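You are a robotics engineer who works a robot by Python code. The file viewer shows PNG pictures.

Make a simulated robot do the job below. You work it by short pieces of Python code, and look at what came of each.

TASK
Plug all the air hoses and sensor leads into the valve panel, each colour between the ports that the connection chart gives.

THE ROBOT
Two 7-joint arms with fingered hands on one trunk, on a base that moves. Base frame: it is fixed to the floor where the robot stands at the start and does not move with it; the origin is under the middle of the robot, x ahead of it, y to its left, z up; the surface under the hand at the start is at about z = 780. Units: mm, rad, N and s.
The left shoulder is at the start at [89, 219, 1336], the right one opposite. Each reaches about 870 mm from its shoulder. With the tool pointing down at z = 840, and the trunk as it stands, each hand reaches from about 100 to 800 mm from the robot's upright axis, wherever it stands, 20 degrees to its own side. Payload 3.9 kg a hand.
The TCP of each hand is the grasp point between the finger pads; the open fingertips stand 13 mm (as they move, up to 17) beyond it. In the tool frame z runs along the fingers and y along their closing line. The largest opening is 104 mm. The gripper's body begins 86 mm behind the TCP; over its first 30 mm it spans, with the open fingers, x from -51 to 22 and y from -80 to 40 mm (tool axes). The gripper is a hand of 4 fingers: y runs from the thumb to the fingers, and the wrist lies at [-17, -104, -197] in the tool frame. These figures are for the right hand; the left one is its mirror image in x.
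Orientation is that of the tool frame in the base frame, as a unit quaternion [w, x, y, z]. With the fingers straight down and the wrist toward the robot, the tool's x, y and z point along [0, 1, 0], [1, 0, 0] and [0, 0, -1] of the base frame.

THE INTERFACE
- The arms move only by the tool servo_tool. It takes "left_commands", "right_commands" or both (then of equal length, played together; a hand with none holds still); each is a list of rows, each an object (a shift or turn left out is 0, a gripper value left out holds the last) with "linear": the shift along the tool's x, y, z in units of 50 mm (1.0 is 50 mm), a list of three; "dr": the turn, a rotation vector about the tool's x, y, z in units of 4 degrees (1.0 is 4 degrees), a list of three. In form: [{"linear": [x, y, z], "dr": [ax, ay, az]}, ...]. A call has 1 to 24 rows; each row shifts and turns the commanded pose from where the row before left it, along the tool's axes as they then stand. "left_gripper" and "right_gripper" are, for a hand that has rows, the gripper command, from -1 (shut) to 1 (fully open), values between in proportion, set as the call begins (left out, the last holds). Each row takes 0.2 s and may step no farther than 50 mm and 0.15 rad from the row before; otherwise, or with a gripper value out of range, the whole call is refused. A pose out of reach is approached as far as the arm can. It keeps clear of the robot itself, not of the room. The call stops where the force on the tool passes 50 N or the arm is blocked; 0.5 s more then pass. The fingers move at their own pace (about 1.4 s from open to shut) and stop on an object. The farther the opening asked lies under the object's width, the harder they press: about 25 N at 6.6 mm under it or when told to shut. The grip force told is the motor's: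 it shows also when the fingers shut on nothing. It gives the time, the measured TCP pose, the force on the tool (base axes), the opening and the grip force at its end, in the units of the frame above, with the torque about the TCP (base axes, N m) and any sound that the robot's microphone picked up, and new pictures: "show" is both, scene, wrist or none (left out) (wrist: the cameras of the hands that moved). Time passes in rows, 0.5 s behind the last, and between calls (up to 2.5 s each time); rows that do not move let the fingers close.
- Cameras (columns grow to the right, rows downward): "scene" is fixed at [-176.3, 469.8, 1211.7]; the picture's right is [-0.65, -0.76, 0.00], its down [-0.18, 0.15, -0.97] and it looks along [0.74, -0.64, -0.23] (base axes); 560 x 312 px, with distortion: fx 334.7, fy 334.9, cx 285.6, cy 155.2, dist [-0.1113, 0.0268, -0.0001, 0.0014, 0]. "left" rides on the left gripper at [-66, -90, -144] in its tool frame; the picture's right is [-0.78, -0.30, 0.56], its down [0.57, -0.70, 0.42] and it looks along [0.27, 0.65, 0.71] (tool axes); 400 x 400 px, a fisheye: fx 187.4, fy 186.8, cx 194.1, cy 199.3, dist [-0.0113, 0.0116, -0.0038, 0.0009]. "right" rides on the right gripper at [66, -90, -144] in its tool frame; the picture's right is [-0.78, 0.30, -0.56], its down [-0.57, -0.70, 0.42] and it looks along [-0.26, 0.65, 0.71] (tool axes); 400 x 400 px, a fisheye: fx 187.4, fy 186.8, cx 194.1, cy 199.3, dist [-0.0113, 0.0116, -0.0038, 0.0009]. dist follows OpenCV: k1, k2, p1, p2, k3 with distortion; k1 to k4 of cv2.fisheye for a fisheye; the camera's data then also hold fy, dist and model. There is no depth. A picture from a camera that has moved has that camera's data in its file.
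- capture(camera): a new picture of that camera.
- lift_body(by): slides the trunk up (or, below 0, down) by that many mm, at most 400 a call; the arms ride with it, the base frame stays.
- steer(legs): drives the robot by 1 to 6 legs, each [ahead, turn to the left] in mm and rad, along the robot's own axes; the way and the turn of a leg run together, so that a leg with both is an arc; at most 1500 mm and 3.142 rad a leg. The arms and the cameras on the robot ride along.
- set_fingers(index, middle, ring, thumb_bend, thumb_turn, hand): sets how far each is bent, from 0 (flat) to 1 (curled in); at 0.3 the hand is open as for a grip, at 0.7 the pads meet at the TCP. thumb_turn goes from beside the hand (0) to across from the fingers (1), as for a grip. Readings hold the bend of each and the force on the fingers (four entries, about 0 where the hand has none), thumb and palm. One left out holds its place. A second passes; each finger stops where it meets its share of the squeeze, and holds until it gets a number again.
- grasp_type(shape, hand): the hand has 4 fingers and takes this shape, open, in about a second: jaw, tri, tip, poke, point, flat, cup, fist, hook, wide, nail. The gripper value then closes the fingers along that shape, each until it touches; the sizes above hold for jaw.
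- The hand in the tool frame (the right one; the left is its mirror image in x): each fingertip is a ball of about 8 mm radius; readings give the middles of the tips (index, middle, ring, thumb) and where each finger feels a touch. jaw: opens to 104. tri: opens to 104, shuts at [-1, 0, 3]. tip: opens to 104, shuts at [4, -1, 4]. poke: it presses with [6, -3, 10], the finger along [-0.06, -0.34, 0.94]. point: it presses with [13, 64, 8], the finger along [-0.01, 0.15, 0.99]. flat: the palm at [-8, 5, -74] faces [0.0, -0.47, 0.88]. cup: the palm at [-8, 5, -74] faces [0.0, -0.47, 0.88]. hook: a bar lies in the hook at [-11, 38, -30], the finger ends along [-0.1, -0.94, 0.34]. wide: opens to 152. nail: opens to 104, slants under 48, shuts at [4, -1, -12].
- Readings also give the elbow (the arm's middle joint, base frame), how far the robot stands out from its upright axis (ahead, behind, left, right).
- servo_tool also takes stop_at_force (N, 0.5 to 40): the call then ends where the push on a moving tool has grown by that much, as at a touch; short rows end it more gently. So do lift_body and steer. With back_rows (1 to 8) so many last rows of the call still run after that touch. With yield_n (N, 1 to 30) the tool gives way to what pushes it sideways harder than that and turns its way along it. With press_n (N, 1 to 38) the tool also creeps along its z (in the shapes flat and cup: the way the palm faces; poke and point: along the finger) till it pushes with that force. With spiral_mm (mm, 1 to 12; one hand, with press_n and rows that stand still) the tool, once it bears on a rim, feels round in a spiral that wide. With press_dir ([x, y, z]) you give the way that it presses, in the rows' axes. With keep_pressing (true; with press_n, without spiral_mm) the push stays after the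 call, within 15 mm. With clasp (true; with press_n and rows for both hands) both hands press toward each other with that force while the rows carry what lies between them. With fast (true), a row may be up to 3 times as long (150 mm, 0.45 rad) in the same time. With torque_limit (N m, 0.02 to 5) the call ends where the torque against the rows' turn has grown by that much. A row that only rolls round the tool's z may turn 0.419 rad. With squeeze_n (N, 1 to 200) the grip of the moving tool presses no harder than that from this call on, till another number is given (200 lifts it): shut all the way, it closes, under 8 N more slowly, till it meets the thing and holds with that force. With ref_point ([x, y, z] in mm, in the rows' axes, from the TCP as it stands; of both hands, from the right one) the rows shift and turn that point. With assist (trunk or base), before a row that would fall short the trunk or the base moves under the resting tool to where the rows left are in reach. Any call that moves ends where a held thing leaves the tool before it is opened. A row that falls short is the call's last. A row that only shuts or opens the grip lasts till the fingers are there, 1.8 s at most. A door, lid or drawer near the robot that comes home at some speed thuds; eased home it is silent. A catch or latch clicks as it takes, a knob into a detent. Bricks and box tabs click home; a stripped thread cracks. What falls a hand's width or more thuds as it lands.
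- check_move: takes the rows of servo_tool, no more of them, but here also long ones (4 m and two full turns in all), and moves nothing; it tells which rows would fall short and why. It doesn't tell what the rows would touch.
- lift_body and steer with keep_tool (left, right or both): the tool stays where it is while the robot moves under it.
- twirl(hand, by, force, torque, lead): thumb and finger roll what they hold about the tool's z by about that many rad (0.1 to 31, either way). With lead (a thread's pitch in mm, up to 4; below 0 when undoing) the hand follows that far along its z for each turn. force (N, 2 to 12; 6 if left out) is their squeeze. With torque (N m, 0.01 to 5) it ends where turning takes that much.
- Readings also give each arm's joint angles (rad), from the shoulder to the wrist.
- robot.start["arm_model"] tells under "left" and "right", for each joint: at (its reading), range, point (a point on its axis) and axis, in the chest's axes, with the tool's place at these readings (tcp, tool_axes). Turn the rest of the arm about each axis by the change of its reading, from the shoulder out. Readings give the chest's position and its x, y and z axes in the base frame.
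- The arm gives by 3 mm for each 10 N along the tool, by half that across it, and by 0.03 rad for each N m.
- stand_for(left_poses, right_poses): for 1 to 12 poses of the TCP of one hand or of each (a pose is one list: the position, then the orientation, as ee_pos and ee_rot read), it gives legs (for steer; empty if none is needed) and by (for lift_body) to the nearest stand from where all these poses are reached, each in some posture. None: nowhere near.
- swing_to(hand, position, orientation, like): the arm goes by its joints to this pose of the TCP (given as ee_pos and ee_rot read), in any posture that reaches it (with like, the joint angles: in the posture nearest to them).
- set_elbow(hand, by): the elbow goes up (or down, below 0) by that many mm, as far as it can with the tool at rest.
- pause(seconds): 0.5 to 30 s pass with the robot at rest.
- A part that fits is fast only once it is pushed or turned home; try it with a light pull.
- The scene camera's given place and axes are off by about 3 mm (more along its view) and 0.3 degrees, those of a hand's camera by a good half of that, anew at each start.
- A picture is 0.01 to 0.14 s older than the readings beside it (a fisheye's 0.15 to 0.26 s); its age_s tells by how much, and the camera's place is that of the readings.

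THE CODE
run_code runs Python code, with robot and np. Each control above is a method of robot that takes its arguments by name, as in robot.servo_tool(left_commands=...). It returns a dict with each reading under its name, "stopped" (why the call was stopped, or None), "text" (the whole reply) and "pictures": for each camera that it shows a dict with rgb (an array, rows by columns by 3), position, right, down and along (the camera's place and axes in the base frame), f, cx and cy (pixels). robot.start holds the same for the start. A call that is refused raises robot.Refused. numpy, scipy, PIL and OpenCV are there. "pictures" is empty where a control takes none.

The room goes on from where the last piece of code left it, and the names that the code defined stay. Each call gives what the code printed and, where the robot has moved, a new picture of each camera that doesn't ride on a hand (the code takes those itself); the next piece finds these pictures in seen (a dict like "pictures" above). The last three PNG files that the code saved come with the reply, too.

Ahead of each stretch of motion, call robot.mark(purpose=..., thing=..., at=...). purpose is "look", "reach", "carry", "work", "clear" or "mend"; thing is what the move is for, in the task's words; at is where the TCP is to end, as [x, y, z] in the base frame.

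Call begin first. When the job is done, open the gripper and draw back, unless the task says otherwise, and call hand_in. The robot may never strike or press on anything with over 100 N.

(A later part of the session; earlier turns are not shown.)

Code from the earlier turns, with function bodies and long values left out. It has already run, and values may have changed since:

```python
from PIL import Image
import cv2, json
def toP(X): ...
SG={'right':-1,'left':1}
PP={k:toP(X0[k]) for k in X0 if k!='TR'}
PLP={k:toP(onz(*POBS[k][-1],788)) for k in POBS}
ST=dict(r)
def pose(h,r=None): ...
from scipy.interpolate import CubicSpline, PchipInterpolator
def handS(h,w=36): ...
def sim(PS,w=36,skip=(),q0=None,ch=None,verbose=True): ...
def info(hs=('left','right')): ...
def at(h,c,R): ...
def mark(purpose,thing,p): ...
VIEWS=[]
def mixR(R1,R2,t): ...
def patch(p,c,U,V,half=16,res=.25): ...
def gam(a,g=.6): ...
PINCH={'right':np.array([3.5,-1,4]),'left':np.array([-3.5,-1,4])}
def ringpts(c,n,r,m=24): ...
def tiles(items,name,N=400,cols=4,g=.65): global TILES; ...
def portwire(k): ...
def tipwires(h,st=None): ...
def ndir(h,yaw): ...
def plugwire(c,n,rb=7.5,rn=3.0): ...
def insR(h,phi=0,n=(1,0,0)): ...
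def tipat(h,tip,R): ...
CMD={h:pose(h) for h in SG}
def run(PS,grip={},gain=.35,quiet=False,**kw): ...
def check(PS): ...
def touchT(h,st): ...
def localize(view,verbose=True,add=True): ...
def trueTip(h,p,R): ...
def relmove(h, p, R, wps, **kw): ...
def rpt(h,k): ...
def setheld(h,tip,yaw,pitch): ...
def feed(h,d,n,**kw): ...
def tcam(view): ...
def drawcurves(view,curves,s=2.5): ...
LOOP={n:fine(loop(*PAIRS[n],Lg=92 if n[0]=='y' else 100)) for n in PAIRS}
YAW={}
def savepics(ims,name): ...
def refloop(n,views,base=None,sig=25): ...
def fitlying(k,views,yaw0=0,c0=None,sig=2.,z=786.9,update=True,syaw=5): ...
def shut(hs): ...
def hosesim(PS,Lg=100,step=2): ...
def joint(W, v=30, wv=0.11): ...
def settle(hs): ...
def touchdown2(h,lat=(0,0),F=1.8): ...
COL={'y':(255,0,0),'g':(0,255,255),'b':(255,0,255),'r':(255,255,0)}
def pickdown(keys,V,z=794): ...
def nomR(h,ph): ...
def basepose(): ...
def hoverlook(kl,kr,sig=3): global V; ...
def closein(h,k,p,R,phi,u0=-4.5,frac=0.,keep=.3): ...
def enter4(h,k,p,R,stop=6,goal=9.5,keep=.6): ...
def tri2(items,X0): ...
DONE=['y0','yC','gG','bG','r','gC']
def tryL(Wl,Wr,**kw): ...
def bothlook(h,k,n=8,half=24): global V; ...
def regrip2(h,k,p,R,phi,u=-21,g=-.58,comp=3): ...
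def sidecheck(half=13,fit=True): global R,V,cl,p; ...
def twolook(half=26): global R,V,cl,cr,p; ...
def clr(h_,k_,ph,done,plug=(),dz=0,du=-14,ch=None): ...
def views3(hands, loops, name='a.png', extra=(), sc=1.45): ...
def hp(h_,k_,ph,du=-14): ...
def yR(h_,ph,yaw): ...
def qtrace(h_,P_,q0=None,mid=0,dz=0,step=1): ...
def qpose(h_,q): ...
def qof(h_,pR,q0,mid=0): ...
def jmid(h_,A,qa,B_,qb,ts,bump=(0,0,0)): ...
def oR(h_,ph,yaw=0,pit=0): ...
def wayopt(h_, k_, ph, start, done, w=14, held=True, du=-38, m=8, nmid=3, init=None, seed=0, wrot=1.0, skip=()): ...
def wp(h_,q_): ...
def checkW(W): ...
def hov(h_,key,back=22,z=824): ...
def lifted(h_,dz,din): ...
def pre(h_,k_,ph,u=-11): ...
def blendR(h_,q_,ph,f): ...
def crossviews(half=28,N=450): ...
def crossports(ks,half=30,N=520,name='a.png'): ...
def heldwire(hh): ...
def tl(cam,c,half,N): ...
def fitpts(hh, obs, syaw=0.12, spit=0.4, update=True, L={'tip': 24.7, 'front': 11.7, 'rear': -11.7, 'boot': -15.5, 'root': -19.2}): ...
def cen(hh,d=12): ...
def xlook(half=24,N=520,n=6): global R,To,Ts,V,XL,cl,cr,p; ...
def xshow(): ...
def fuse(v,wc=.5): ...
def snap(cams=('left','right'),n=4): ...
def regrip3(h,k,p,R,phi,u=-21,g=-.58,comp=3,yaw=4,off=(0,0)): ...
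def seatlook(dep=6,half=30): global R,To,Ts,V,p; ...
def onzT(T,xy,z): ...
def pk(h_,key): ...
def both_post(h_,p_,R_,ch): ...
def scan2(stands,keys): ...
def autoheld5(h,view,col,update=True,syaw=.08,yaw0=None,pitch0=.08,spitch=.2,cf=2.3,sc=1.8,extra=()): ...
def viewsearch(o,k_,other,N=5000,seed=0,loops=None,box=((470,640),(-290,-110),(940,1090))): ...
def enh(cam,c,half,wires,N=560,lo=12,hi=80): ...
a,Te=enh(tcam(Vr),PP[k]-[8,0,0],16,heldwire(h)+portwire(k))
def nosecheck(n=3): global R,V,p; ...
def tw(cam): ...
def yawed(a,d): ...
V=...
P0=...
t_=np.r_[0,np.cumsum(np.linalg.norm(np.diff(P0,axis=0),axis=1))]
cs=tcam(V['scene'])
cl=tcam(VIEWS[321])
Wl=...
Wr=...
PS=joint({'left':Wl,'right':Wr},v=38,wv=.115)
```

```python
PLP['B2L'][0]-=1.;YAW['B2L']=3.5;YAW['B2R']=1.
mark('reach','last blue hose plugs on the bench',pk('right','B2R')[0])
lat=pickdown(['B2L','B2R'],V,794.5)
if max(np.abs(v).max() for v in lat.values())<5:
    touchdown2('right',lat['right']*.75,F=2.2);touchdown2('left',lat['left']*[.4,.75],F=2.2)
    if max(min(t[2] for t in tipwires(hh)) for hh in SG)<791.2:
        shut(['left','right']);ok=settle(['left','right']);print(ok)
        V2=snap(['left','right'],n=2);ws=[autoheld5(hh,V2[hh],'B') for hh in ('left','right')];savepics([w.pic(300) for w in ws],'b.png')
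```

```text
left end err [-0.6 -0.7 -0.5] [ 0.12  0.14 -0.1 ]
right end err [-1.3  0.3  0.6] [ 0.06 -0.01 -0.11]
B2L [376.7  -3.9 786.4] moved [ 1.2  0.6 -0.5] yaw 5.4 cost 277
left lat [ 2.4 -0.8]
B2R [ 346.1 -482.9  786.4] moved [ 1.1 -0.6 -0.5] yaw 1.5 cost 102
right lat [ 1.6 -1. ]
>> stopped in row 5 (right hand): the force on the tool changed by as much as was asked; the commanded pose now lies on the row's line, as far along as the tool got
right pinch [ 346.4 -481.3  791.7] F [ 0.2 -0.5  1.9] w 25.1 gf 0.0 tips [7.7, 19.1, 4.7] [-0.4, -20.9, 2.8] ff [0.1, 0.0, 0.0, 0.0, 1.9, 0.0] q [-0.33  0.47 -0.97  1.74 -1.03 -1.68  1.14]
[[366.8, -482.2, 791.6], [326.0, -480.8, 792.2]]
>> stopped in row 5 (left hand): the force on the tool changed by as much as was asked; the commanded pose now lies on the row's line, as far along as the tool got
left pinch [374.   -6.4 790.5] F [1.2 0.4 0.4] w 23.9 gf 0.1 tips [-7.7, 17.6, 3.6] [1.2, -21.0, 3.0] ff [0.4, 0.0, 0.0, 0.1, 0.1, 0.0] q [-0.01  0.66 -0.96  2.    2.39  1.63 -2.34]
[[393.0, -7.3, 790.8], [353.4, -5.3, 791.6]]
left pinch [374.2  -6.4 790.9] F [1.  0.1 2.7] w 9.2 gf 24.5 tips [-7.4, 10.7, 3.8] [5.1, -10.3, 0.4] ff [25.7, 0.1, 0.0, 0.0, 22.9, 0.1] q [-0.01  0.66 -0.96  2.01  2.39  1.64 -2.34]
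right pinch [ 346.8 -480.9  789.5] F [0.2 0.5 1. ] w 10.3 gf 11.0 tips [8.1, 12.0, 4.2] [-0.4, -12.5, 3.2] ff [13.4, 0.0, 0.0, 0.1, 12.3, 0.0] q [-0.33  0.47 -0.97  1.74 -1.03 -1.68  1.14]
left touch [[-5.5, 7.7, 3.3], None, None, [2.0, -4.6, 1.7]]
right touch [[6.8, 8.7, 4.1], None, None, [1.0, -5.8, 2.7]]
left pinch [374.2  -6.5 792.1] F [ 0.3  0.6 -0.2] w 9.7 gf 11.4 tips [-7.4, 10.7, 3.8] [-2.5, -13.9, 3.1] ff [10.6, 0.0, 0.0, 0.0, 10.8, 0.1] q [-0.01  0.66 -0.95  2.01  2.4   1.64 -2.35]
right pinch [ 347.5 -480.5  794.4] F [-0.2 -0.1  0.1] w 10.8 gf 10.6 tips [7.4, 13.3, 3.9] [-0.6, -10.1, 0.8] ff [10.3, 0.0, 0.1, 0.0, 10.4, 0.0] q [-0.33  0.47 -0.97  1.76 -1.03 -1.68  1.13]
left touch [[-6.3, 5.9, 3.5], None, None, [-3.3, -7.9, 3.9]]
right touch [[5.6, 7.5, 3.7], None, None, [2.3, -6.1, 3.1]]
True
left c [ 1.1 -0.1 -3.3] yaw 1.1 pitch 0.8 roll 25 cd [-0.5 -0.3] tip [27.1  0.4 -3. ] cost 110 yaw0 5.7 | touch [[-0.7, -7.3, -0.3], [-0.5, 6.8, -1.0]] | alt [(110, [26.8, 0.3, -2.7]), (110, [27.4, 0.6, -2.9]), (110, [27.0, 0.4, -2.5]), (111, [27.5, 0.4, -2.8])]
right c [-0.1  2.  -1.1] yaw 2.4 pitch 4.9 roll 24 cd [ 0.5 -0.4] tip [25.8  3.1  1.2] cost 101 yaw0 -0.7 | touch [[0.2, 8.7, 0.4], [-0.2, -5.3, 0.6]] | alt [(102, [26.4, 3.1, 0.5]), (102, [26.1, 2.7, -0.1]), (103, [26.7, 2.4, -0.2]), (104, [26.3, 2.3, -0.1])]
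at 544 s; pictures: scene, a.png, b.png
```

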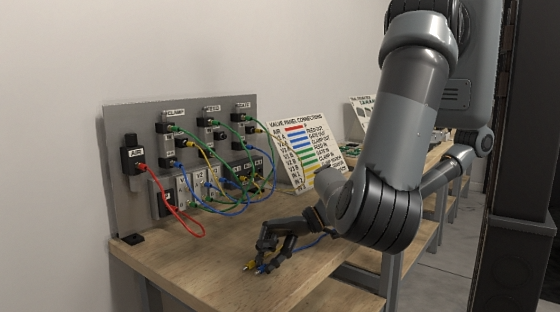

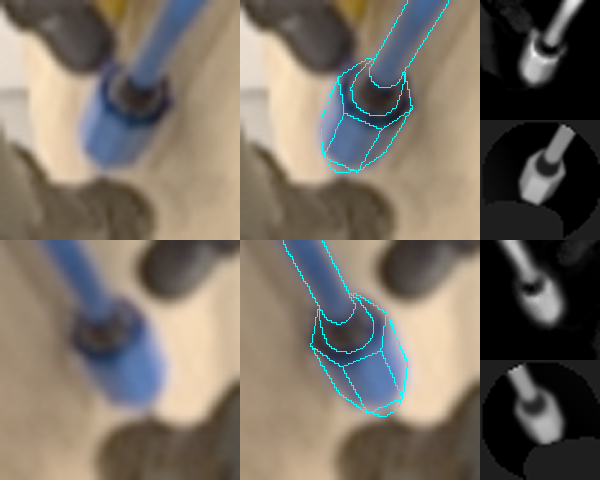

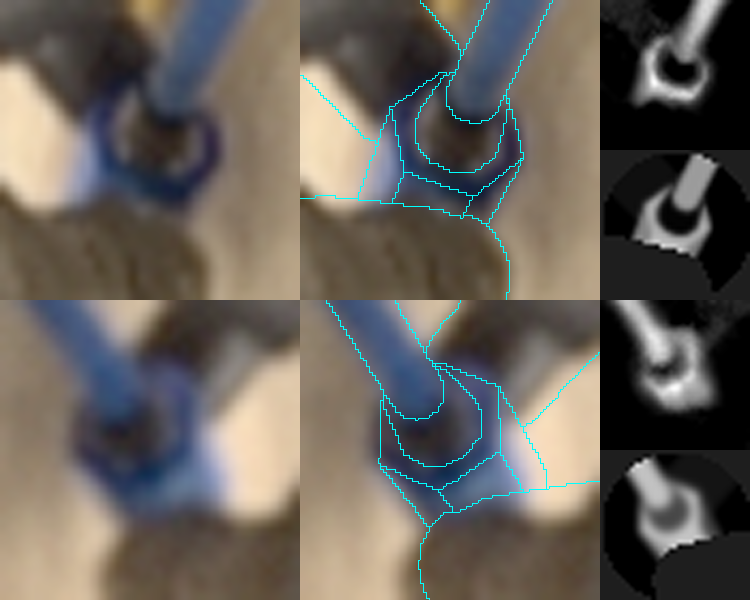

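```python
QL=wayopt('left','V1A',11,((455,-20,945),8,12),DONE)
QR=wayopt('right','FO',-46,((470,-200,1010),-25,5),DONE)
```

```text
V1A left cost 31 [[455, -20, 945, 8, 12, 0], [525, -43, 906, 9, 8, 1], [559, -54, 895, 11, 2, 1], [593, -51, 897, 14, -5, -1], [675, -68, 891, 11, 0, 0]] hard 25 [(20, 'yC', 6, -3), (21, 'yC', 8, -9)]
FO right cost 1 [[470, -200, 1010, -25, 5, 0], [533, -156, 1005, -32, 3, 0], [583, -141, 999, -37, 2, 0], [630, -151, 989, -42, 1, 0], [675, -171, 978, -46, 0, 0]] hard 24 []
at 544 s; pictures: none, as the robot has not moved
```

```python
setheld('left',[27.3,0,-1.5],0,3);setheld('right',[27,2.3,.8],1,5)
CL=[lifted('left',55,12),at('left',(405,-25,895),yR('left',4,68)),at('left',(455,-15,925),yR('left',8,24)),wp('left',np.array([520,-38,910,9,8,0])),wp('left',np.array([585,-49,898,13,-2,0])),wp('left',np.array([635,-58,894,12,-1,0])),pre('left','V1A',11,-12)]
CR=[lifted('right',70,26),at('right',(385,-395,935),yR('right',-6,66)),at('right',(445,-265,995),yR('right',-20,24)),wp('right',np.array([515,-170,1012,-31,5,0])),wp('right',np.array([580,-145,1002,-38,2,0])),wp('right',np.array([630,-151,990,-43,1,0])),pre('right','FO',-46,-12)]
PS=joint({'left':CL,'right':CR},v=32,wv=.11);q=sim(PS,w=12,skip=('FO','V1A'));t=check(PS);X=hosesim(PS)
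s1,s2=handS('left',12),handS('right',12)
print([round((np.linalg.norm((s1[:,:3]@a[1].T+a[0])[:,None]-(s2[:,:3]@b[1].T+b[0])[None],axis=2)-s1[:,3][:,None]-s2[:,3][None]).min()) for a,b in zip(PS['left'],PS['right'])])
qtrace('left',PS['left'],step=3);qtrace('right',PS['right'],step=3)
```

```text
left n 24 ikerr 0 margin (np.float64(0.05), 10, 4) q [ 0.6   0.89 -0.87  1.5   2.16 -0.32 -1.91] [('~yC', (-9.4, 23, 8)), ('~gC', (5.3, 20, 9)), ('~bC', (6.5, 22, 17)), ('table', (16.3, 0, 10))]
right n 24 ikerr 0 margin (np.float64(0.2), 2, 6) q [ 0.8   0.09 -0.92  1.34  0.06 -1.37 -0.67] [('chest', (-13.2, 9, 65)), ('~gF', (5.6, 19, 10)), ('~yC', (15.9, 23, 38)), ('CS', (20.0, 23, 38))]
arm-arm (26, 22)
check: every row is in reach
0:d433 low[348, -282, 783] 2:d401 low[345, -239, 782] 4:d369 low[349, -211, 783] 6:d337 low[341, -200, 796] 8:d310 low[330, -186, 810] 10:d286 low[323, -170, 824] 12:d261 low[323, -154, 835] 14:d225 low[337, -122, 838] 16:d177 low[361, -120, 835] 18:d151 low[410, -99, 829] 20:d138 low[469, -98, 818] 22:d133 low[524, -108, 814] 23:d134 low[527, -129, 813]
[71, 55, 42, 49, 57, 69, 81, 96, 115, 135, 156, 150, 141, 132, 115, 94, 75, 60, 49, 42, 35, 28, 26, 26]
0 [374.  -9. 807.] [-0.01  0.67 -0.94  2.07  2.4   1.67 -2.38] e0 m0.34 ch66
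3 [382. -21. 865.] [-0.    0.75 -0.93  2.26  2.43  1.69 -2.48] e0 m0.25 ch50
6 [407. -25. 896.] [ 0.02  0.95 -0.92  2.39  2.49  1.47 -2.46] e0 m0.12 ch57
9 [425. -21. 914.] [ 0.05  1.23 -0.88  2.46  2.6   1.11 -2.38] e0 m0.05 ch63
12 [445. -16. 924.] [ 0.08  1.46 -0.85  2.44  2.55  0.69 -2.21] e0 m0.08 ch118
15 [482. -24. 920.] [ 0.15  1.44 -0.83  2.29  2.42  0.34 -2.1 ] e0 m0.22 ch178
18 [548. -43. 904.] [ 0.23  1.2  -0.74  1.99  2.29 -0.09 -2.06] e0 m0.53 ch208
21 [638. -59. 894.] [ 0.44  0.93 -0.75  1.62  2.2  -0.32 -2.03] e0 m0.66 ch176
23 [674. -68. 894.] [ 0.6   0.89 -0.87  1.5   2.16 -0.32 -1.91] e0 m0.70 ch171
0 [ 347. -477.  811.] [-0.34  0.47 -0.97  1.81 -1.04 -1.71  1.09] e0 m0.29 ch79
3 [ 355. -440.  888.] [-0.3   0.47 -1.03  2.03 -1.09 -1.79  0.83] e0 m0.22 ch33
6 [ 387. -391.  938.] [-0.19  0.49 -1.1   2.18 -1.02 -1.7   0.54] e0 m0.30 ch2
9 [ 409. -341.  967.] [-0.06  0.46 -1.15  2.23 -0.9  -1.64  0.25] e0 m0.28 ch-13
12 [ 434. -286.  989.] [ 0.08  0.41 -1.16  2.25 -0.68 -1.59 -0.03] e0 m0.26 ch-7
15 [ 475. -214. 1006.] [ 0.3   0.26 -1.12  2.12 -0.42 -1.58 -0.29] e0 m0.39 ch35
18 [ 544. -154. 1009.] [ 0.54  0.14 -1.04  1.84 -0.17 -1.52 -0.49] e0 m0.49 ch45
21 [ 633. -152.  989.] [ 0.72  0.11 -0.97  1.5  -0.02 -1.4  -0.63] e0 m0.51 ch63
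23 [ 674. -171.  980.] [ 0.8   0.09 -0.92  1.34  0.06 -1.37 -0.67] e0 m0.50 ch71
at 544 s; pictures: scene
```

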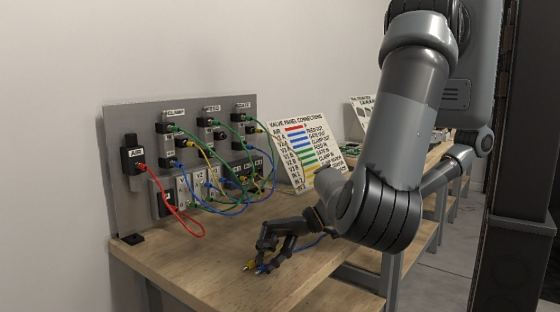

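```python
vs=[V['left'],V2['left'],snap(('scene',),n=1)['scene']]
for n in ('gC','gF','yC','bC'): refloop(n,vs,base=LOOP[n],sig=10)
q=sim(PS,w=12,skip=('FO','V1A'))
C=[(LOOP[n][::2],COL[n[0]]) for n in DONE]
Image.fromarray(np.array(drawcurves(V['left'],C,4))[0:900,100:1000]).save('c.png')
```

```text
gC [ 0. -1.  2.  1. -4.  0.  1. -3.  1.] [[682, -26, 1078], [610, -39, 1047], [550, -76, 981], [548, -120, 912], [579, -149, 870], [595, -158, 859], [602, -165, 856], [632, -180, 848], [682, -189, 845]]
gF [-3. -2. -1.  1. -2.  3.  1.  0.  3.] [[682, -68, 845], [632, -70, 844], [589, -80, 851], [554, -103, 871], [539, -133, 904], [547, -159, 952], [578, -173, 1007], [626, -174, 1055], [682, -171, 1078]]
yC [ 8. -9. -5.  1.  7.  7. -2.  6.  4.] [[682, -74, 1027], [634, -77, 986], [615, -94, 914], [621, -130, 864], [623, -178, 840], [607, -221, 831], [601, -254, 836], [630, -274, 858], [682, -282, 874]]
bC [ 3. -3. -5. -0.  2.  3. -0.  0.  1.] [[682, -26, 978], [637, -15, 939], [603, -10, 902], [571, -27, 873], [544, -75, 853], [545, -137, 860], [582, -174, 871], [627, -186, 881], [682, -188, 891]]
left n 24 ikerr 0 margin (np.float64(0.05), 10, 4) q [ 0.6   0.89 -0.87  1.5   2.16 -0.32 -1.91] [('~yC', (-10.6, 23, 8)), ('~bC', (6.7, 22, 17)), ('~gC', (9.4, 20, 29)), ('table', (16.3, 0, 10))]
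right n 24 ikerr 0 margin (np.float64(0.2), 2, 6) q [ 0.8   0.09 -0.92  1.34  0.06 -1.37 -0.67] [('chest', (-13.2, 9, 65)), ('~gF', (5.1, 19, 10)), ('~yC', (16.2, 23, 38)), ('~gC', (19.9, 21, 9))]
arm-arm (26, 22)
at 544 s; pictures: c.png
```

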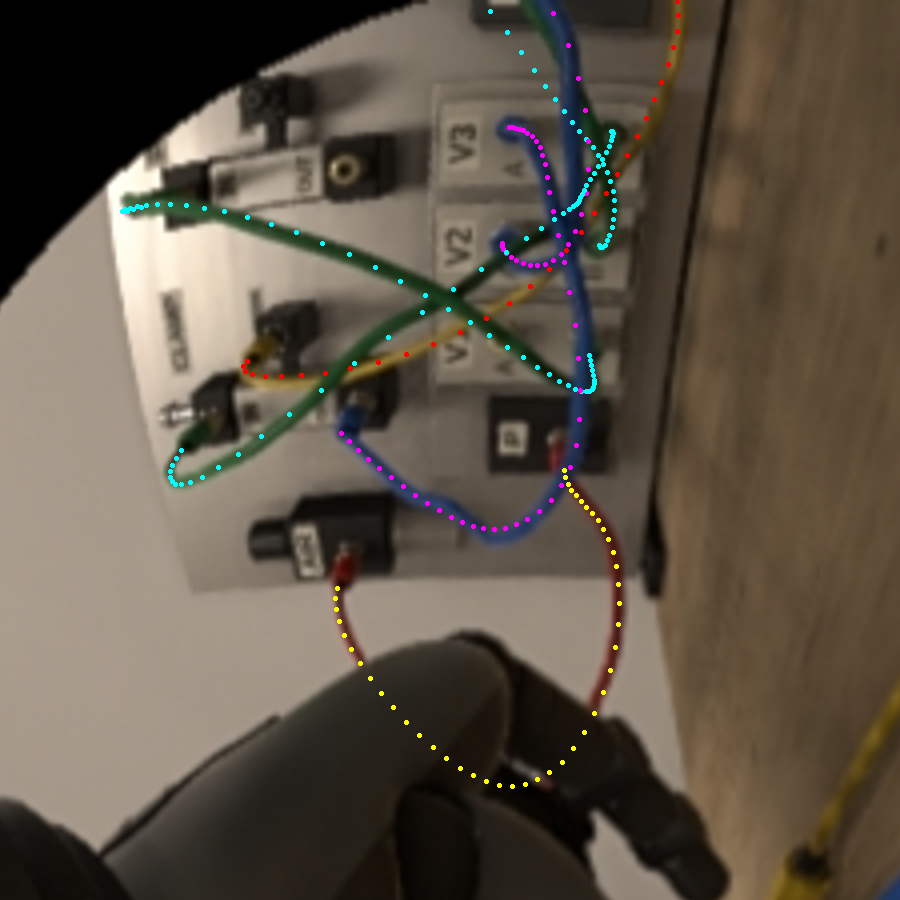

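```python
mark('carry','blue hose to V1A and FEED OUT',CR[-1][0])
r=run(PS);info()
V=snap(('left','right'),n=3)
for c in ('left','right'): localize(V[c],add=False)
ws=[autoheld5(hh,V[hh],'B') for hh in ('left','right')];savepics([w.pic(300) for w in ws],'b.png')
crossports({'right':'FO','left':'V1A'},N=500)
Image.fromarray(np.hstack([np.array(Image.fromarray(gam(V[c]['rgb'].astype(float),.8)).resize((800,800),Image.LANCZOS)) for c in ('left','right')])).save('c.png')
```

```text
left end err [ 0.7  0.2 -1. ] [ 0.2  -0.26  0.01]
right end err [ 1.   0.7 -1. ] [0.25 0.03 0.27]
left pinch [674.6 -67.6 893.3] F [-0.3  1.  -0.8] w 6.9 gf 11.5 tips [-8.1, 8.6, 4.6] [7.8, -10.0, 0.7] ff [15.9, 0.1, 0.0, 0.1, 15.7, 0.0] q [ 0.59  0.88 -0.86  1.5   2.14 -0.32 -1.9 ]
right pinch [ 675.  -170.7  979. ] F [-0.1 -0.4  0.5] w 10.3 gf 11.1 tips [8.0, 12.0, 4.1] [-0.3, -10.8, 2.0] ff [16.5, 0.0, 0.0, 0.0, 16.5, 0.1] q [ 0.9   0.19 -1.06  1.36  0.2  -1.35 -0.54]
loc v359 [0. 0. 0. 0. 0. 0.] {} rms 0.0
loc v360 [ 0.44  1.21 -1.03 -0.07  0.01  0.01] {'FS': [-1.8, 1.2], 'V1A': [-0.6, 0.7]} rms 0.6
left c [1.9 2.2 0.1] yaw -13.0 pitch 6.4 roll 53 cd [ 0.  -0.5] tip [27.1 -3.6  2.9] cost 86 yaw0 -8.6 | touch [[0.8, -6.3, 0.4], [2.5, 6.9, 6.5]] | alt [(86, [27.2, -3.6, 3.0]), (87, [26.8, -3.4, 3.5]), (88, [27.5, -3.4, 2.8]), (89, [26.7, -3.6, 3.0])]
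right c [-0.   2.  -3.1] yaw -5.1 pitch 6.6 roll 31 cd [ 1. -1.] tip [25.7 -0.2 -0.1] cost 64 yaw0 -1.2 | touch [[-0.7, 9.3, 0.8], [-0.0, -5.3, 0.5]] | alt [(64, [25.9, -0.9, 2.5]), (73, [26.0, 0.3, 2.5]), (74, [25.9, -0.6, 1.2]), (74, [25.8, -0.7, 2.9])]
right cam at [-200.  185.  -54.] tip-port [-11.9  -0.1  -0.9] [ 0.994 -0.049  0.094]
left cam at [-198. -115.  173.] tip-port [-11.2  -2.5   4.1] [ 0.973 -0.208  0.102]
at 550 s; pictures: scene, b.png, a.png, c.png
```

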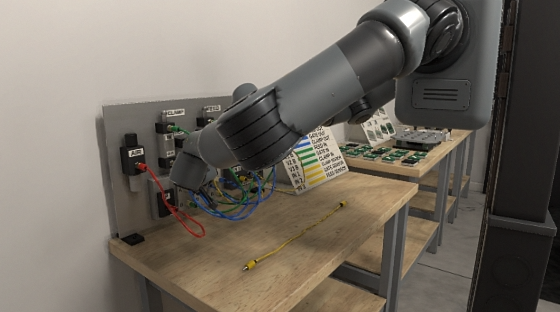

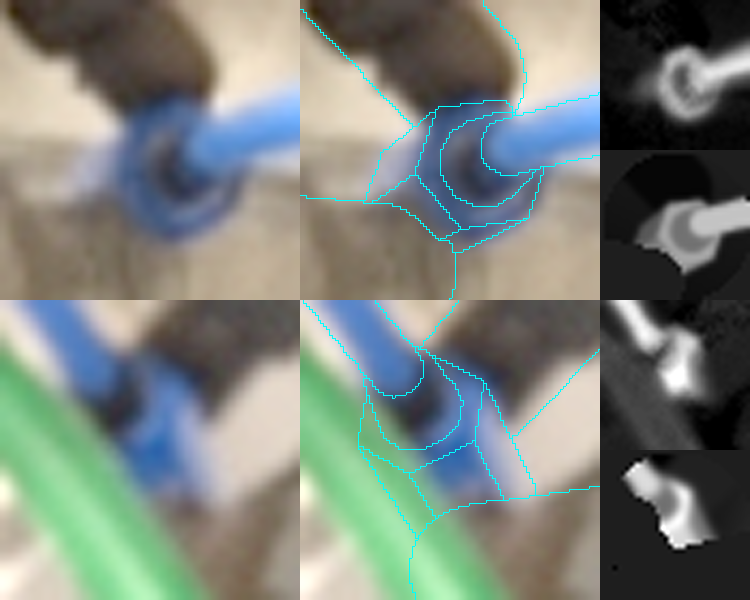

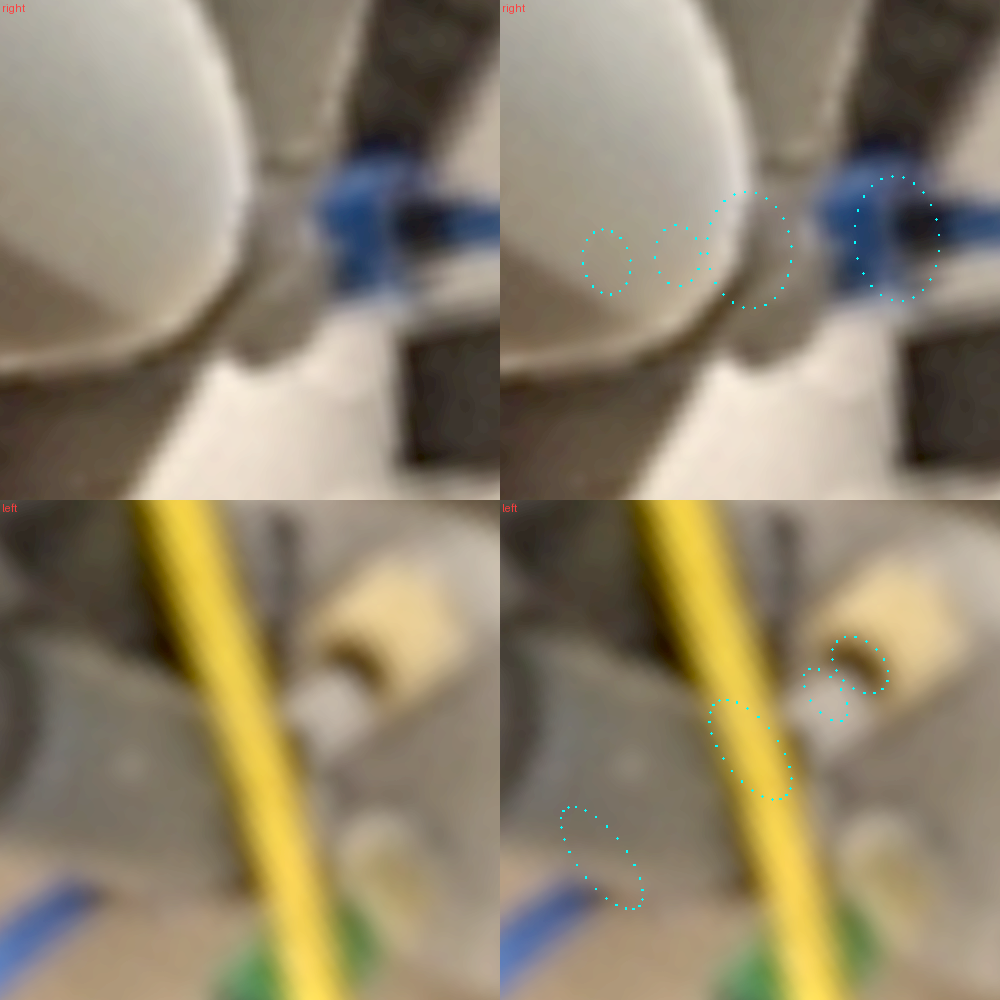

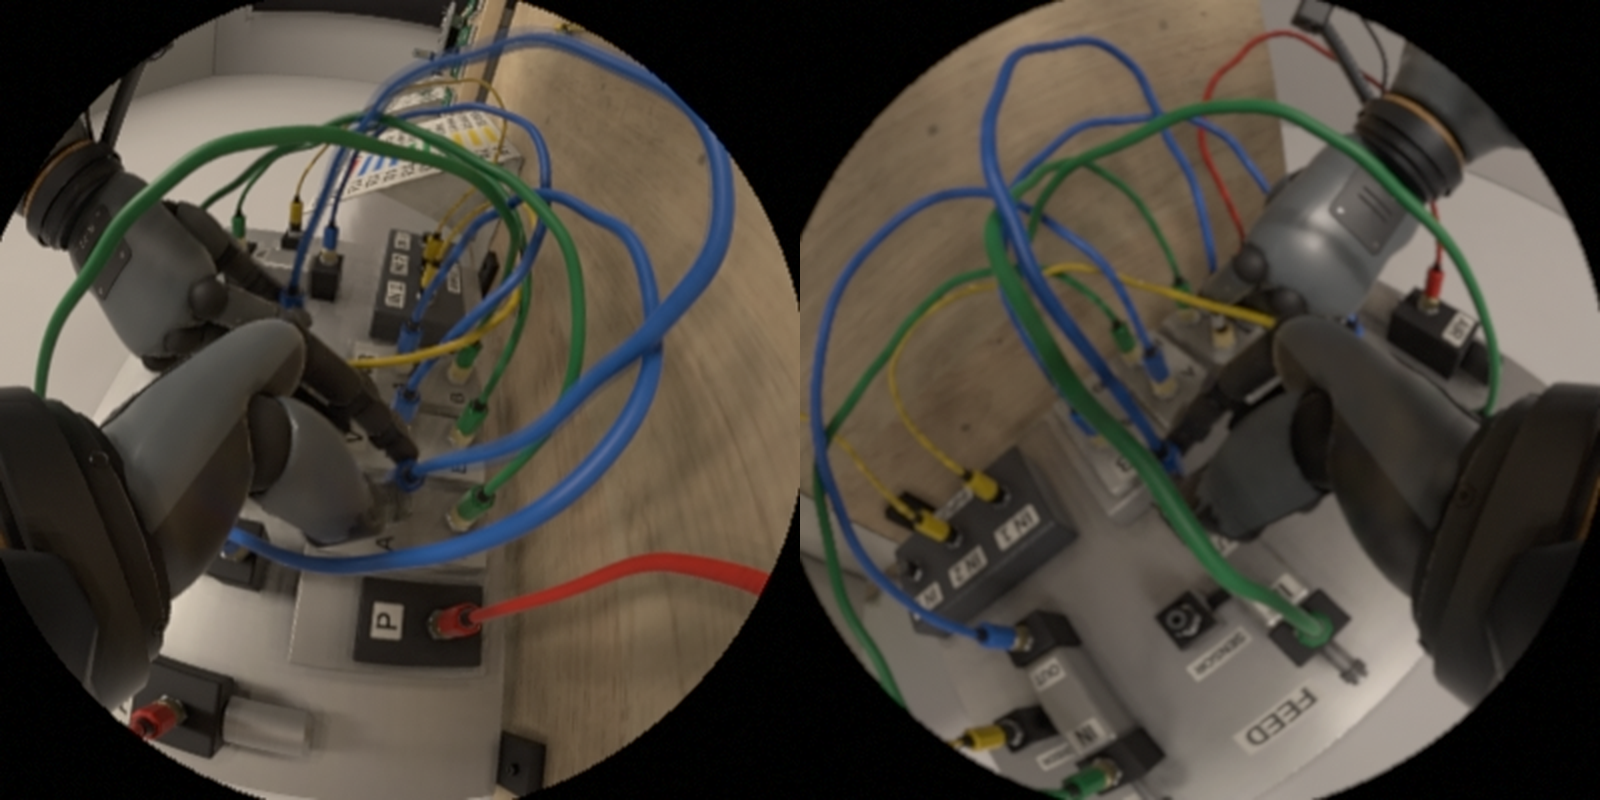

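```python
h,k,phi,COLH='left','V1A',13,'B'
LOFF={'left':np.array([.2,.1,1.1]),'right':np.zeros(3)}
def loc2(v):
    # localize around the usual offset of that arm
    if 'off' not in v: v['off']=1;v['tool']=(v['tool'][0]+LOFF[v['cam']],v['tool'][1]);v['position']=v['position']+LOFF[v['cam']]
    return localize(v,add=False)
Tq=tl(tcam(V['right']),cen('left'),30,500);p,R=loc2(V[h])
w=autoheld5(h,V[h],'B',extra=[(Tq,(341,197),24.7,.6)]);print((trueTip(h,p,R)[0]-PP[k]).round(1),trueTip(h,p,R)[1].round(3))
R2=mixR(R,insR(h,phi),.55);PS=relmove(h,p,R,[tipat(h,PP[k]+[-4,0,0],R2)],v=8,wv=.06);sim(PS,w=12,skip=(k,))
mark('work','blue hose plug into V1A',at(h,PP[k]-[30,0,0],insR(h,phi))[0])
r=run(PS,gain=0)
def nosecheck(n=3,fit=False,half=14):
    global V,p,R,Te
    o='left' if h=='right' else 'right'
    V=snap(('left','right'),n=n);loc2(V[o]);p,R=loc2(V[h])
    if fit: w=autoheld5(h,V[h],COLH,update=False);savepics([w.pic(300)],'b.png')
    print('tip-port',(trueTip(h,p,R)[0]-PP[k]).round(1),trueTip(h,p,R)[1].round(3),'err',(pose(h)[0]-CMD[h][0]).round(1),'F',toP(ST[h+'_force']).round(1),'gf',ST[h+'_grip_force'],'touch',ST.get(h+'_touch'),'thumb',ST[h+'_fingertips'][3])
    co=tcam(V[o]);Te=tl(co,PP[k]-[4,0,0],half,480)
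    tiles([(co,PP[k]-[4,0,0],half,portwire(k),'side'),(co,PP[k]-[4,0,0],half,heldwire(h),'side'),(tcam(V[h]),PP[k]-[24,0,0],20,heldwire(h)+portwire(k),'own')],'a.png',N=480,cols=3,g=1.)
nosecheck(fit=True)
```

```text
loc v359 [0. 0. 0. 0. 0. 0.] {} rms 0.0
left c [ 2.9  1.5 -0.5] yaw -14.4 pitch 4.7 roll 54 cd [-0.  -0.6] tip [28.  -5.   1.6] cost 89 yaw0 -8.6 | touch [[0.8, -6.3, 0.4], [2.5, 6.9, 6.5]] | alt [(90, [28.2, -4.7, 1.5]), (90, [28.4, -4.7, 1.4]), (91, [27.8, -5.2, 1.8]), (91, [27.6, -5.2, 1.8])]
[-10.1  -4.    4.2] [ 0.968 -0.237  0.079]
left n 4 ikerr 0 margin (np.float64(0.72), 0, 5) q [ 0.75  0.96 -1.13  1.56  2.14 -0.05 -1.66] [('~yC', (-12.8, 2, 9)), ('~bC', (7.7, 0, 17)), ('~gC', (21.2, 3, 48)), ('CO', (21.6, 3, 38))]
arm-arm (24, 1)
left end err [ 1.4 -0.  -1.8] [-0.02  0.19 -0.1 ]
loc v362 [ 0.04  1.51 -0.9  -0.    0.03  0.04] {'FS': [-1.8, 1.1]} rms 0.5
loc v361 [0. 0. 0. 0. 0. 0.] {} rms 0.0
left c [ 2.6  1.4 -0.8] yaw -11.0 pitch 7.3 roll 46 cd [ 0.1 -0.6] tip [28.  -3.5  2.5] cost 77 yaw0 -6.4 | touch [[0.6, -7.2, 1.2], [2.7, 8.3, 3.8]] | alt [(77, [27.9, -3.5, 2.8]), (78, [27.7, -3.4, 2.5]), (78, [27.5, -4.0, 2.6]), (82, [27.5, -4.0, 2.4])]
tip-port [-3.5  0.1 -1.4] [ 0.994 -0.109  0.031] err [ 1.4 -0.  -1.8] F [0.5 0.7 0.2] gf 12.0 touch [[-4.4, 6.3, 3.5], None, None, [2.6, -7.9, 3.0]] thumb [4.7, -12.7, 2.7]
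at 551 s; pictures: scene, b.png, a.png
```

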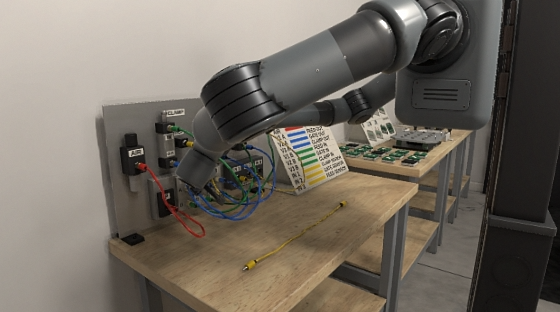

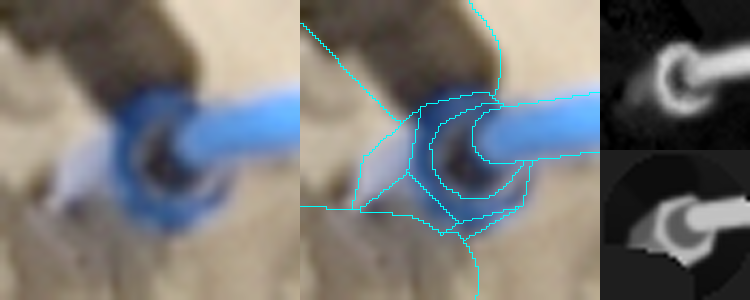

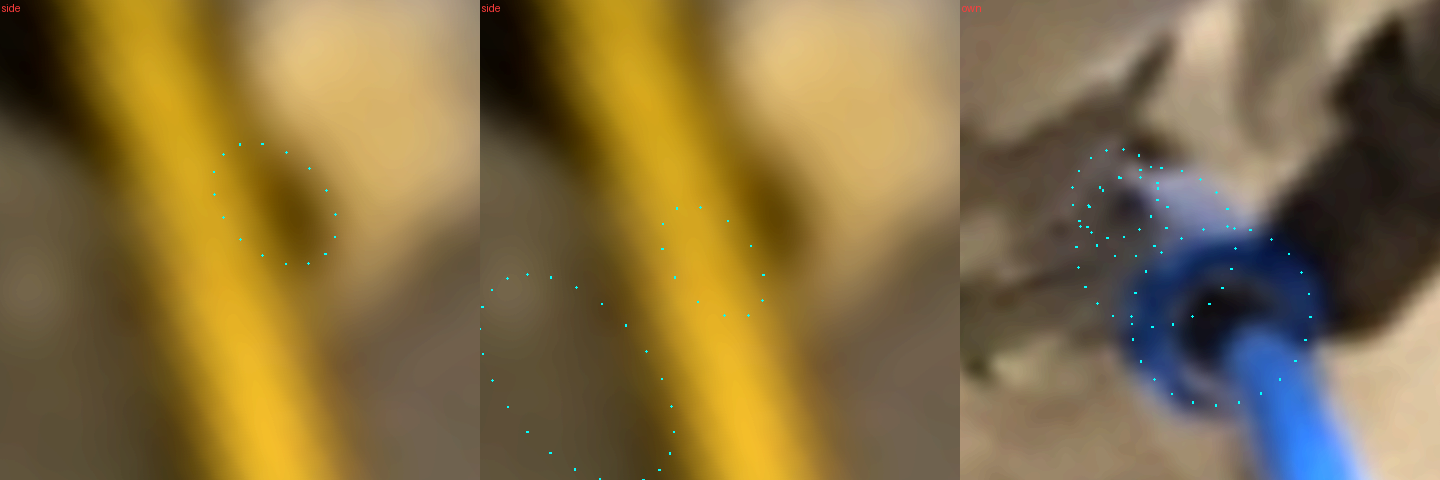

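```python
def rect(v,X,half,res=.25): return patch(tcam(v),np.array(X,float),[0,-1,0],[0,0,-1],half,res).astype(np.float32).mean(-1)
def shift(vr,v,X,half=11,sr=4,res=.25):
    t=rect(vr,X,half,res);a=rect(v,X,half+sr,res);c=cv2.matchTemplate(a,t,cv2.TM_CCOEFF_NORMED);j,i=np.unravel_index(c.argmax(),c.shape)
    if min(i,j)==0 or i==c.shape[1]-1 or j==c.shape[0]-1: return None
    di=.5*(c[j,i-1]-c[j,i+1])/(c[j,i-1]-2*c[j,i]+c[j,i+1]);dj=.5*(c[j-1,i]-c[j+1,i])/(c[j-1,i]-2*c[j,i]+c[j+1,i])
    return np.array([-(i+di-(c.shape[1]-1)/2)*res,-(j+dj-(c.shape[0]-1)/2)*res]),c.max()
XP=np.array([728.,PP['P'][1],PP['P'][2]+30])
refs=[i for i in (215,221,225,228,231,235,290,293,303,305,328,331,333,335,341,349) if VIEWS[i]['cam']=='left' and 'true' in VIEWS[i]]
Image.fromarray(np.hstack([rect(VIEWS[i],XP,22) for i in (228,290,328,359,361)]).astype(np.uint8)).save('b.png')
for u_ in (726,728,730):
    XP[0]=u_;print(u_,[(i,None if s_ is None else s_[0].round(1).tolist()) for i in refs+[359,361] for s_ in [shift(VIEWS[328],VIEWS[i],XP)]])
print([(i,(tcam(VIEWS[i])['position']-XP).round().tolist()) for i in (228,290,303,328,359,361)])
```

```text
726 [(215, [-0.6, -2.1]), (221, [-1.3, -2.1]), (225, [-0.9, -1.7]), (228, [-0.5, -1.9]), (231, [-0.8, -1.2]), (235, [-0.6, -1.2]), (290, [-0.1, -0.0]), (293, [0.5, 0.9]), (303, [0.4, 0.9]), (305, [0.4, 0.9]), (328, [-0.0, -0.0]), (331, [-0.5, 0.1]), (333, [-0.4, 0.2]), (335, [-0.3, 0.1]), (341, [-0.4, 0.1]), (349, [-0.3, 0.0]), (359, [-0.8, -0.3]), (361, [-1.6, -1.0])]
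728 [(215, [-0.3, -1.2]), (221, [-0.8, -1.2]), (225, [-0.5, -0.8]), (228, [-0.3, -1.0]), (231, [-0.5, -0.3]), (235, [-0.3, -0.3]), (290, [-0.3, -0.1]), (293, [0.0, 0.5]), (303, [-0.1, 0.5]), (305, [-0.1, 0.4]), (328, [-0.0, -0.0]), (331, [-0.5, 0.1]), (333, [-0.5, 0.2]), (335, [-0.3, 0.1]), (341, [-0.4, 0.0]), (349, [-0.2, -0.0]), (359, [-0.6, 0.3]), (361, [-1.2, -0.5])]
730 [(215, [-0.0, -0.3]), (221, [-0.4, -0.3]), (225, [-0.0, 0.1]), (228, [-0.1, -0.0]), (231, [-0.3, 0.6]), (235, [-0.1, 0.6]), (290, [-0.4, -0.3]), (293, [-0.4, -0.0]), (303, [-0.5, -0.0]), (305, [-0.5, -0.1]), (328, [0.0, -0.0]), (331, [-0.6, 0.0]), (333, [-0.5, 0.1]), (335, [-0.3, 0.0]), (341, [-0.4, -0.0]), (349, [-0.1, -0.1]), (359, [-0.4, 0.8]), (361, [-0.9, 0.0])]
[(228, [-198.0, 9.0, -3.0]), (290, [-218.0, 54.0, 112.0]), (303, [-197.0, 75.0, 136.0]), (328, [-220.0, 34.0, 100.0]), (359, [-217.0, 12.0, 40.0]), (361, [-218.0, -8.0, 43.0])]
at 551 s; pictures: b.png
```

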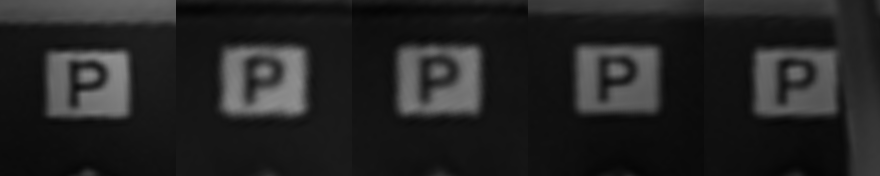

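```python
XP[0]=730
def locP(v):
    loc2(v);s_=shift(VIEWS[328],v,XP,half=9.5)
    if s_ is not None and s_[1]>.85:
        d=-(s_[0]-[-.28,0]);print('P label',d.round(1),round(float(s_[1]),2));v['true']=(v['true'][0]+np.r_[0,d]*.85,v['true'][1])
    return v['true']
setheld(h,[28,-4.6,1.4],-13,5.5)
mark('work','blue hose plug into V1A',at(h,PP[k]-[19,0,0],insR(h,phi))[0])
feed(h,[1.6,-.9,1.7],1)
V=snap(('left','right'),n=3);loc2(V['right']);p,R=locP(V[h]);w=autoheld5(h,V[h],'B',update=False)
print('tip-port',(trueTip(h,p,R)[0]-PP[k]).round(1),'err',(pose(h)[0]-CMD[h][0]).round(1),'F',toP(ST[h+'_force']).round(1),ST[h+'_fingertips'][3])
co=tcam(V['right']);tiles([(co,PP[k]-[4,0,0],16,portwire(k),'side'),(co,PP[k]-[4,0,0],16,heldwire(h),'side'),(tcam(V[h]),PP[k]-[24,0,0],20,heldwire(h)+portwire(k),'own')],'a.png',N=480,cols=3,g=1.)
```

```text
loc v364 [ 0.02  1.33 -0.99  0.    0.03  0.03] {'FS': [-1.6, 1.2]} rms 0.5
loc v363 [0. 0. 0. 0. 0. 0.] {} rms 0.0
P label [ 0.2 -0.7] 0.95
left c [ 2.9  0.9 -1.1] yaw -13.4 pitch 7.3 roll 52 cd [ 0.1 -0. ] tip [28.  -5.1  2.1] cost 77 yaw0 -6.4 | touch [[0.7, -8.3, 0.4], [2.0, 7.7, 4.4]] | alt [(78, [27.9, -5.2, 2.3]), (91, [28.8, -3.5, 2.7]), (95, [29.4, -3.0, 1.9]), (100, [28.7, -2.3, 1.9])]
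tip-port [-2.4 -0.3 -0.8] err [ 0.7  0.3 -2.3] F [0.2 1.1 0.2] [4.7, -12.7, 2.7]
at 552 s; pictures: scene, a.png
```

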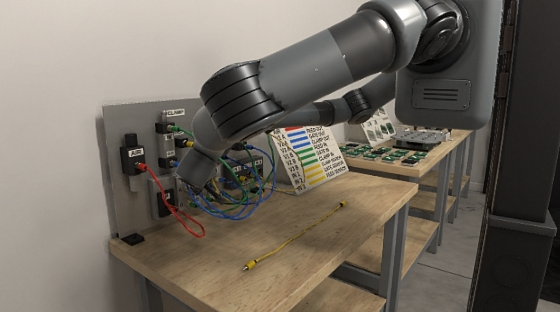

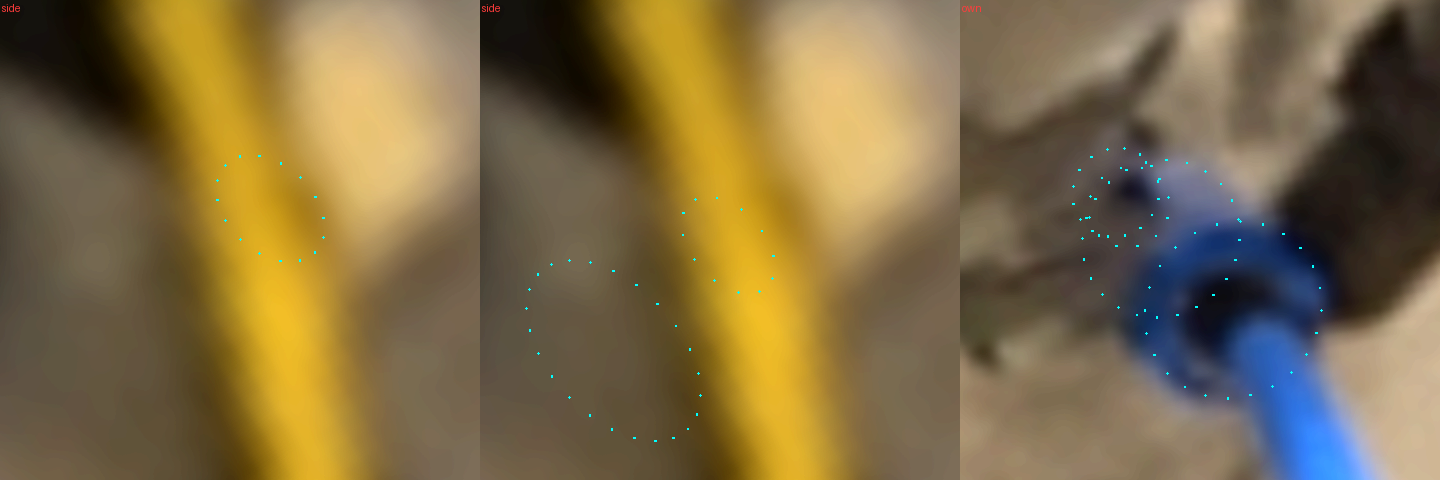

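```python
pc,Rc=CMD[h];r=run({h:[(pc+np.array([x,.2,.3]),Rc) for x in (1.5,3.2,5,7,9,11,13,15)]},gain=0,quiet=True,stop_at_force=4.5);rpt(h,k)
def seatlook(dep=6,half=30,n=3):
    global V,p,R
    o='left' if h=='right' else 'right'
    V=snap(('left','right'),n=n);loc2(V[o]);p,R=(locP if h=='left' and k=='V1A' else loc2)(V[h]);co,cw=tcam(V[o]),tcam(V[h]);print('pinch-port',(p+R@PINCH[h]-PP[k]).round(1),'tip',(trueTip(h,p,R)[0]-PP[k]).round(1),'err',(pose(h)[0]-CMD[h][0]).round(1))
    t=touchT(h,ST)
    if t is not None: print('touch',((p+t@R.T)-PP[k]).round(1).tolist())
    ax=[ringpts(PP[k]+[x+dep,0,0],[1,0,0],r_) for x,r_ in ((-13,7),(-36.4,7),(-44,3.5))]+portwire(k)
    tiles([(co,PP[k]-[22,0,0],half,ax,'side'),(cw,PP[k]-[24,0,0],20,ax,'own')],'a.png',N=600,cols=2)
seatlook()
```

```text
>> stopped in row 6 (left hand): the force on the tool changed by as much as was asked; the commanded pose now lies on the row's line, as far along as the tool got
left tip-port (reading) [ 3.1  0.7 -0.5] n [ 0.996 -0.083  0.039] F [-1.7  0.5 -0.6] T [-0.02  0.02 -0.01] gf 20.1 ff [18.9, 0.0, 0.0, 0.1, 19.3, 0.1] touch [[-4.7, 5.1, 4.0], None, None, [2.8, -7.0, 2.9]]
loc v366 [-0.09  0.77 -1.93  0.03  0.03  0.02] {'FS': [-0.9, 2.3]} rms 0.6
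loc v365 [0. 0. 0. 0. 0. 0.] {} rms 0.0
P label [-0.6 -1.3] 0.93
pinch-port [-25.1   1.   -0.1] tip [ 3.3  0.2 -0.6] err [0. 0. 0.]
touch [[-23.7, -4.7, 1.5], [-23.0, 9.5, 2.2]]
at 554 s; pictures: scene, a.png
```

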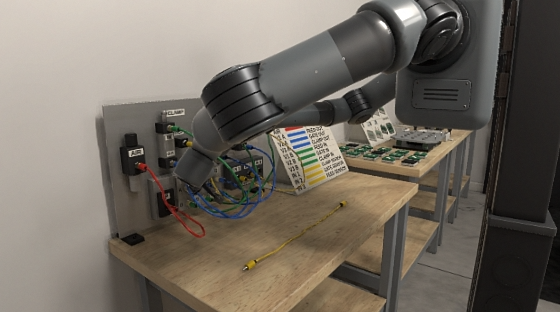

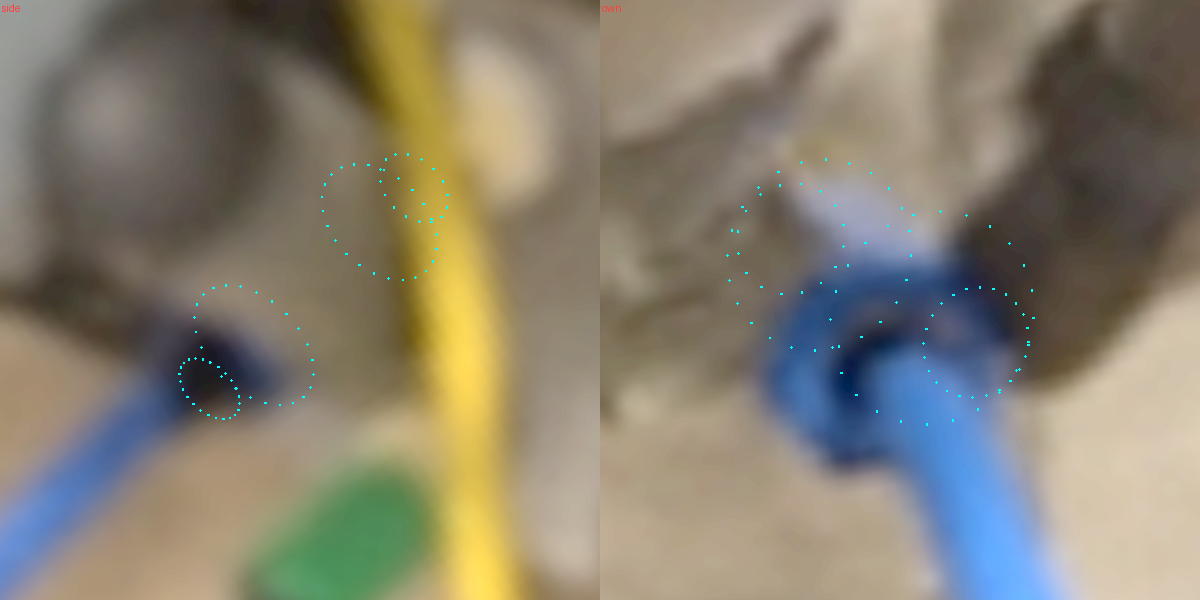

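```python
h='left';k='V1A'
seatlook(dep=3.3,n=2);rpt(h,k);info()
```

```text
loc v368 [-0.09  0.77 -1.93  0.03  0.03  0.02] {'FS': [-0.9, 2.3]} rms 0.6
loc v367 [0. 0. 0. 0. 0. 0.] {} rms 0.0
P label [-0.6 -1.3] 0.93
pinch-port [-25.1   1.   -0.1] tip [ 3.3  0.2 -0.6] err [0. 0. 0.]
touch [[-23.7, -4.7, 1.5], [-23.0, 9.5, 2.2]]
left tip-port (reading) [ 3.1  0.7 -0.5] n [ 0.996 -0.083  0.039] F [-1.7  0.5 -0.6] T [-0.02  0.02 -0.01] gf 20.1 ff [18.9, 0.0, 0.0, 0.1, 19.3, 0.1] touch [[-4.7, 5.1, 4.0], None, None, [2.8, -7.0, 2.9]]
left pinch [687.8 -66.8 891.5] F [-1.7  0.5 -0.6] w 5.2 gf 20.1 tips [-8.4, 9.0, 4.4] [5.6, -11.0, 1.4] ff [18.9, 0.0, 0.0, 0.1, 19.3, 0.1] q [ 0.76  0.94 -1.13  1.52  2.12 -0.07 -1.65]
right pinch [ 676.2 -169.6  980.2] F [-0.1  0.2 -0.1] w 11.1 gf 11.7 tips [8.0, 12.0, 4.1] [-0.4, -12.1, 2.4] ff [10.1, 0.0, 0.1, 0.0, 10.0, 0.0] q [ 0.9   0.19 -1.06  1.37  0.2  -1.35 -0.54]
at 554 s; pictures: a.png
```

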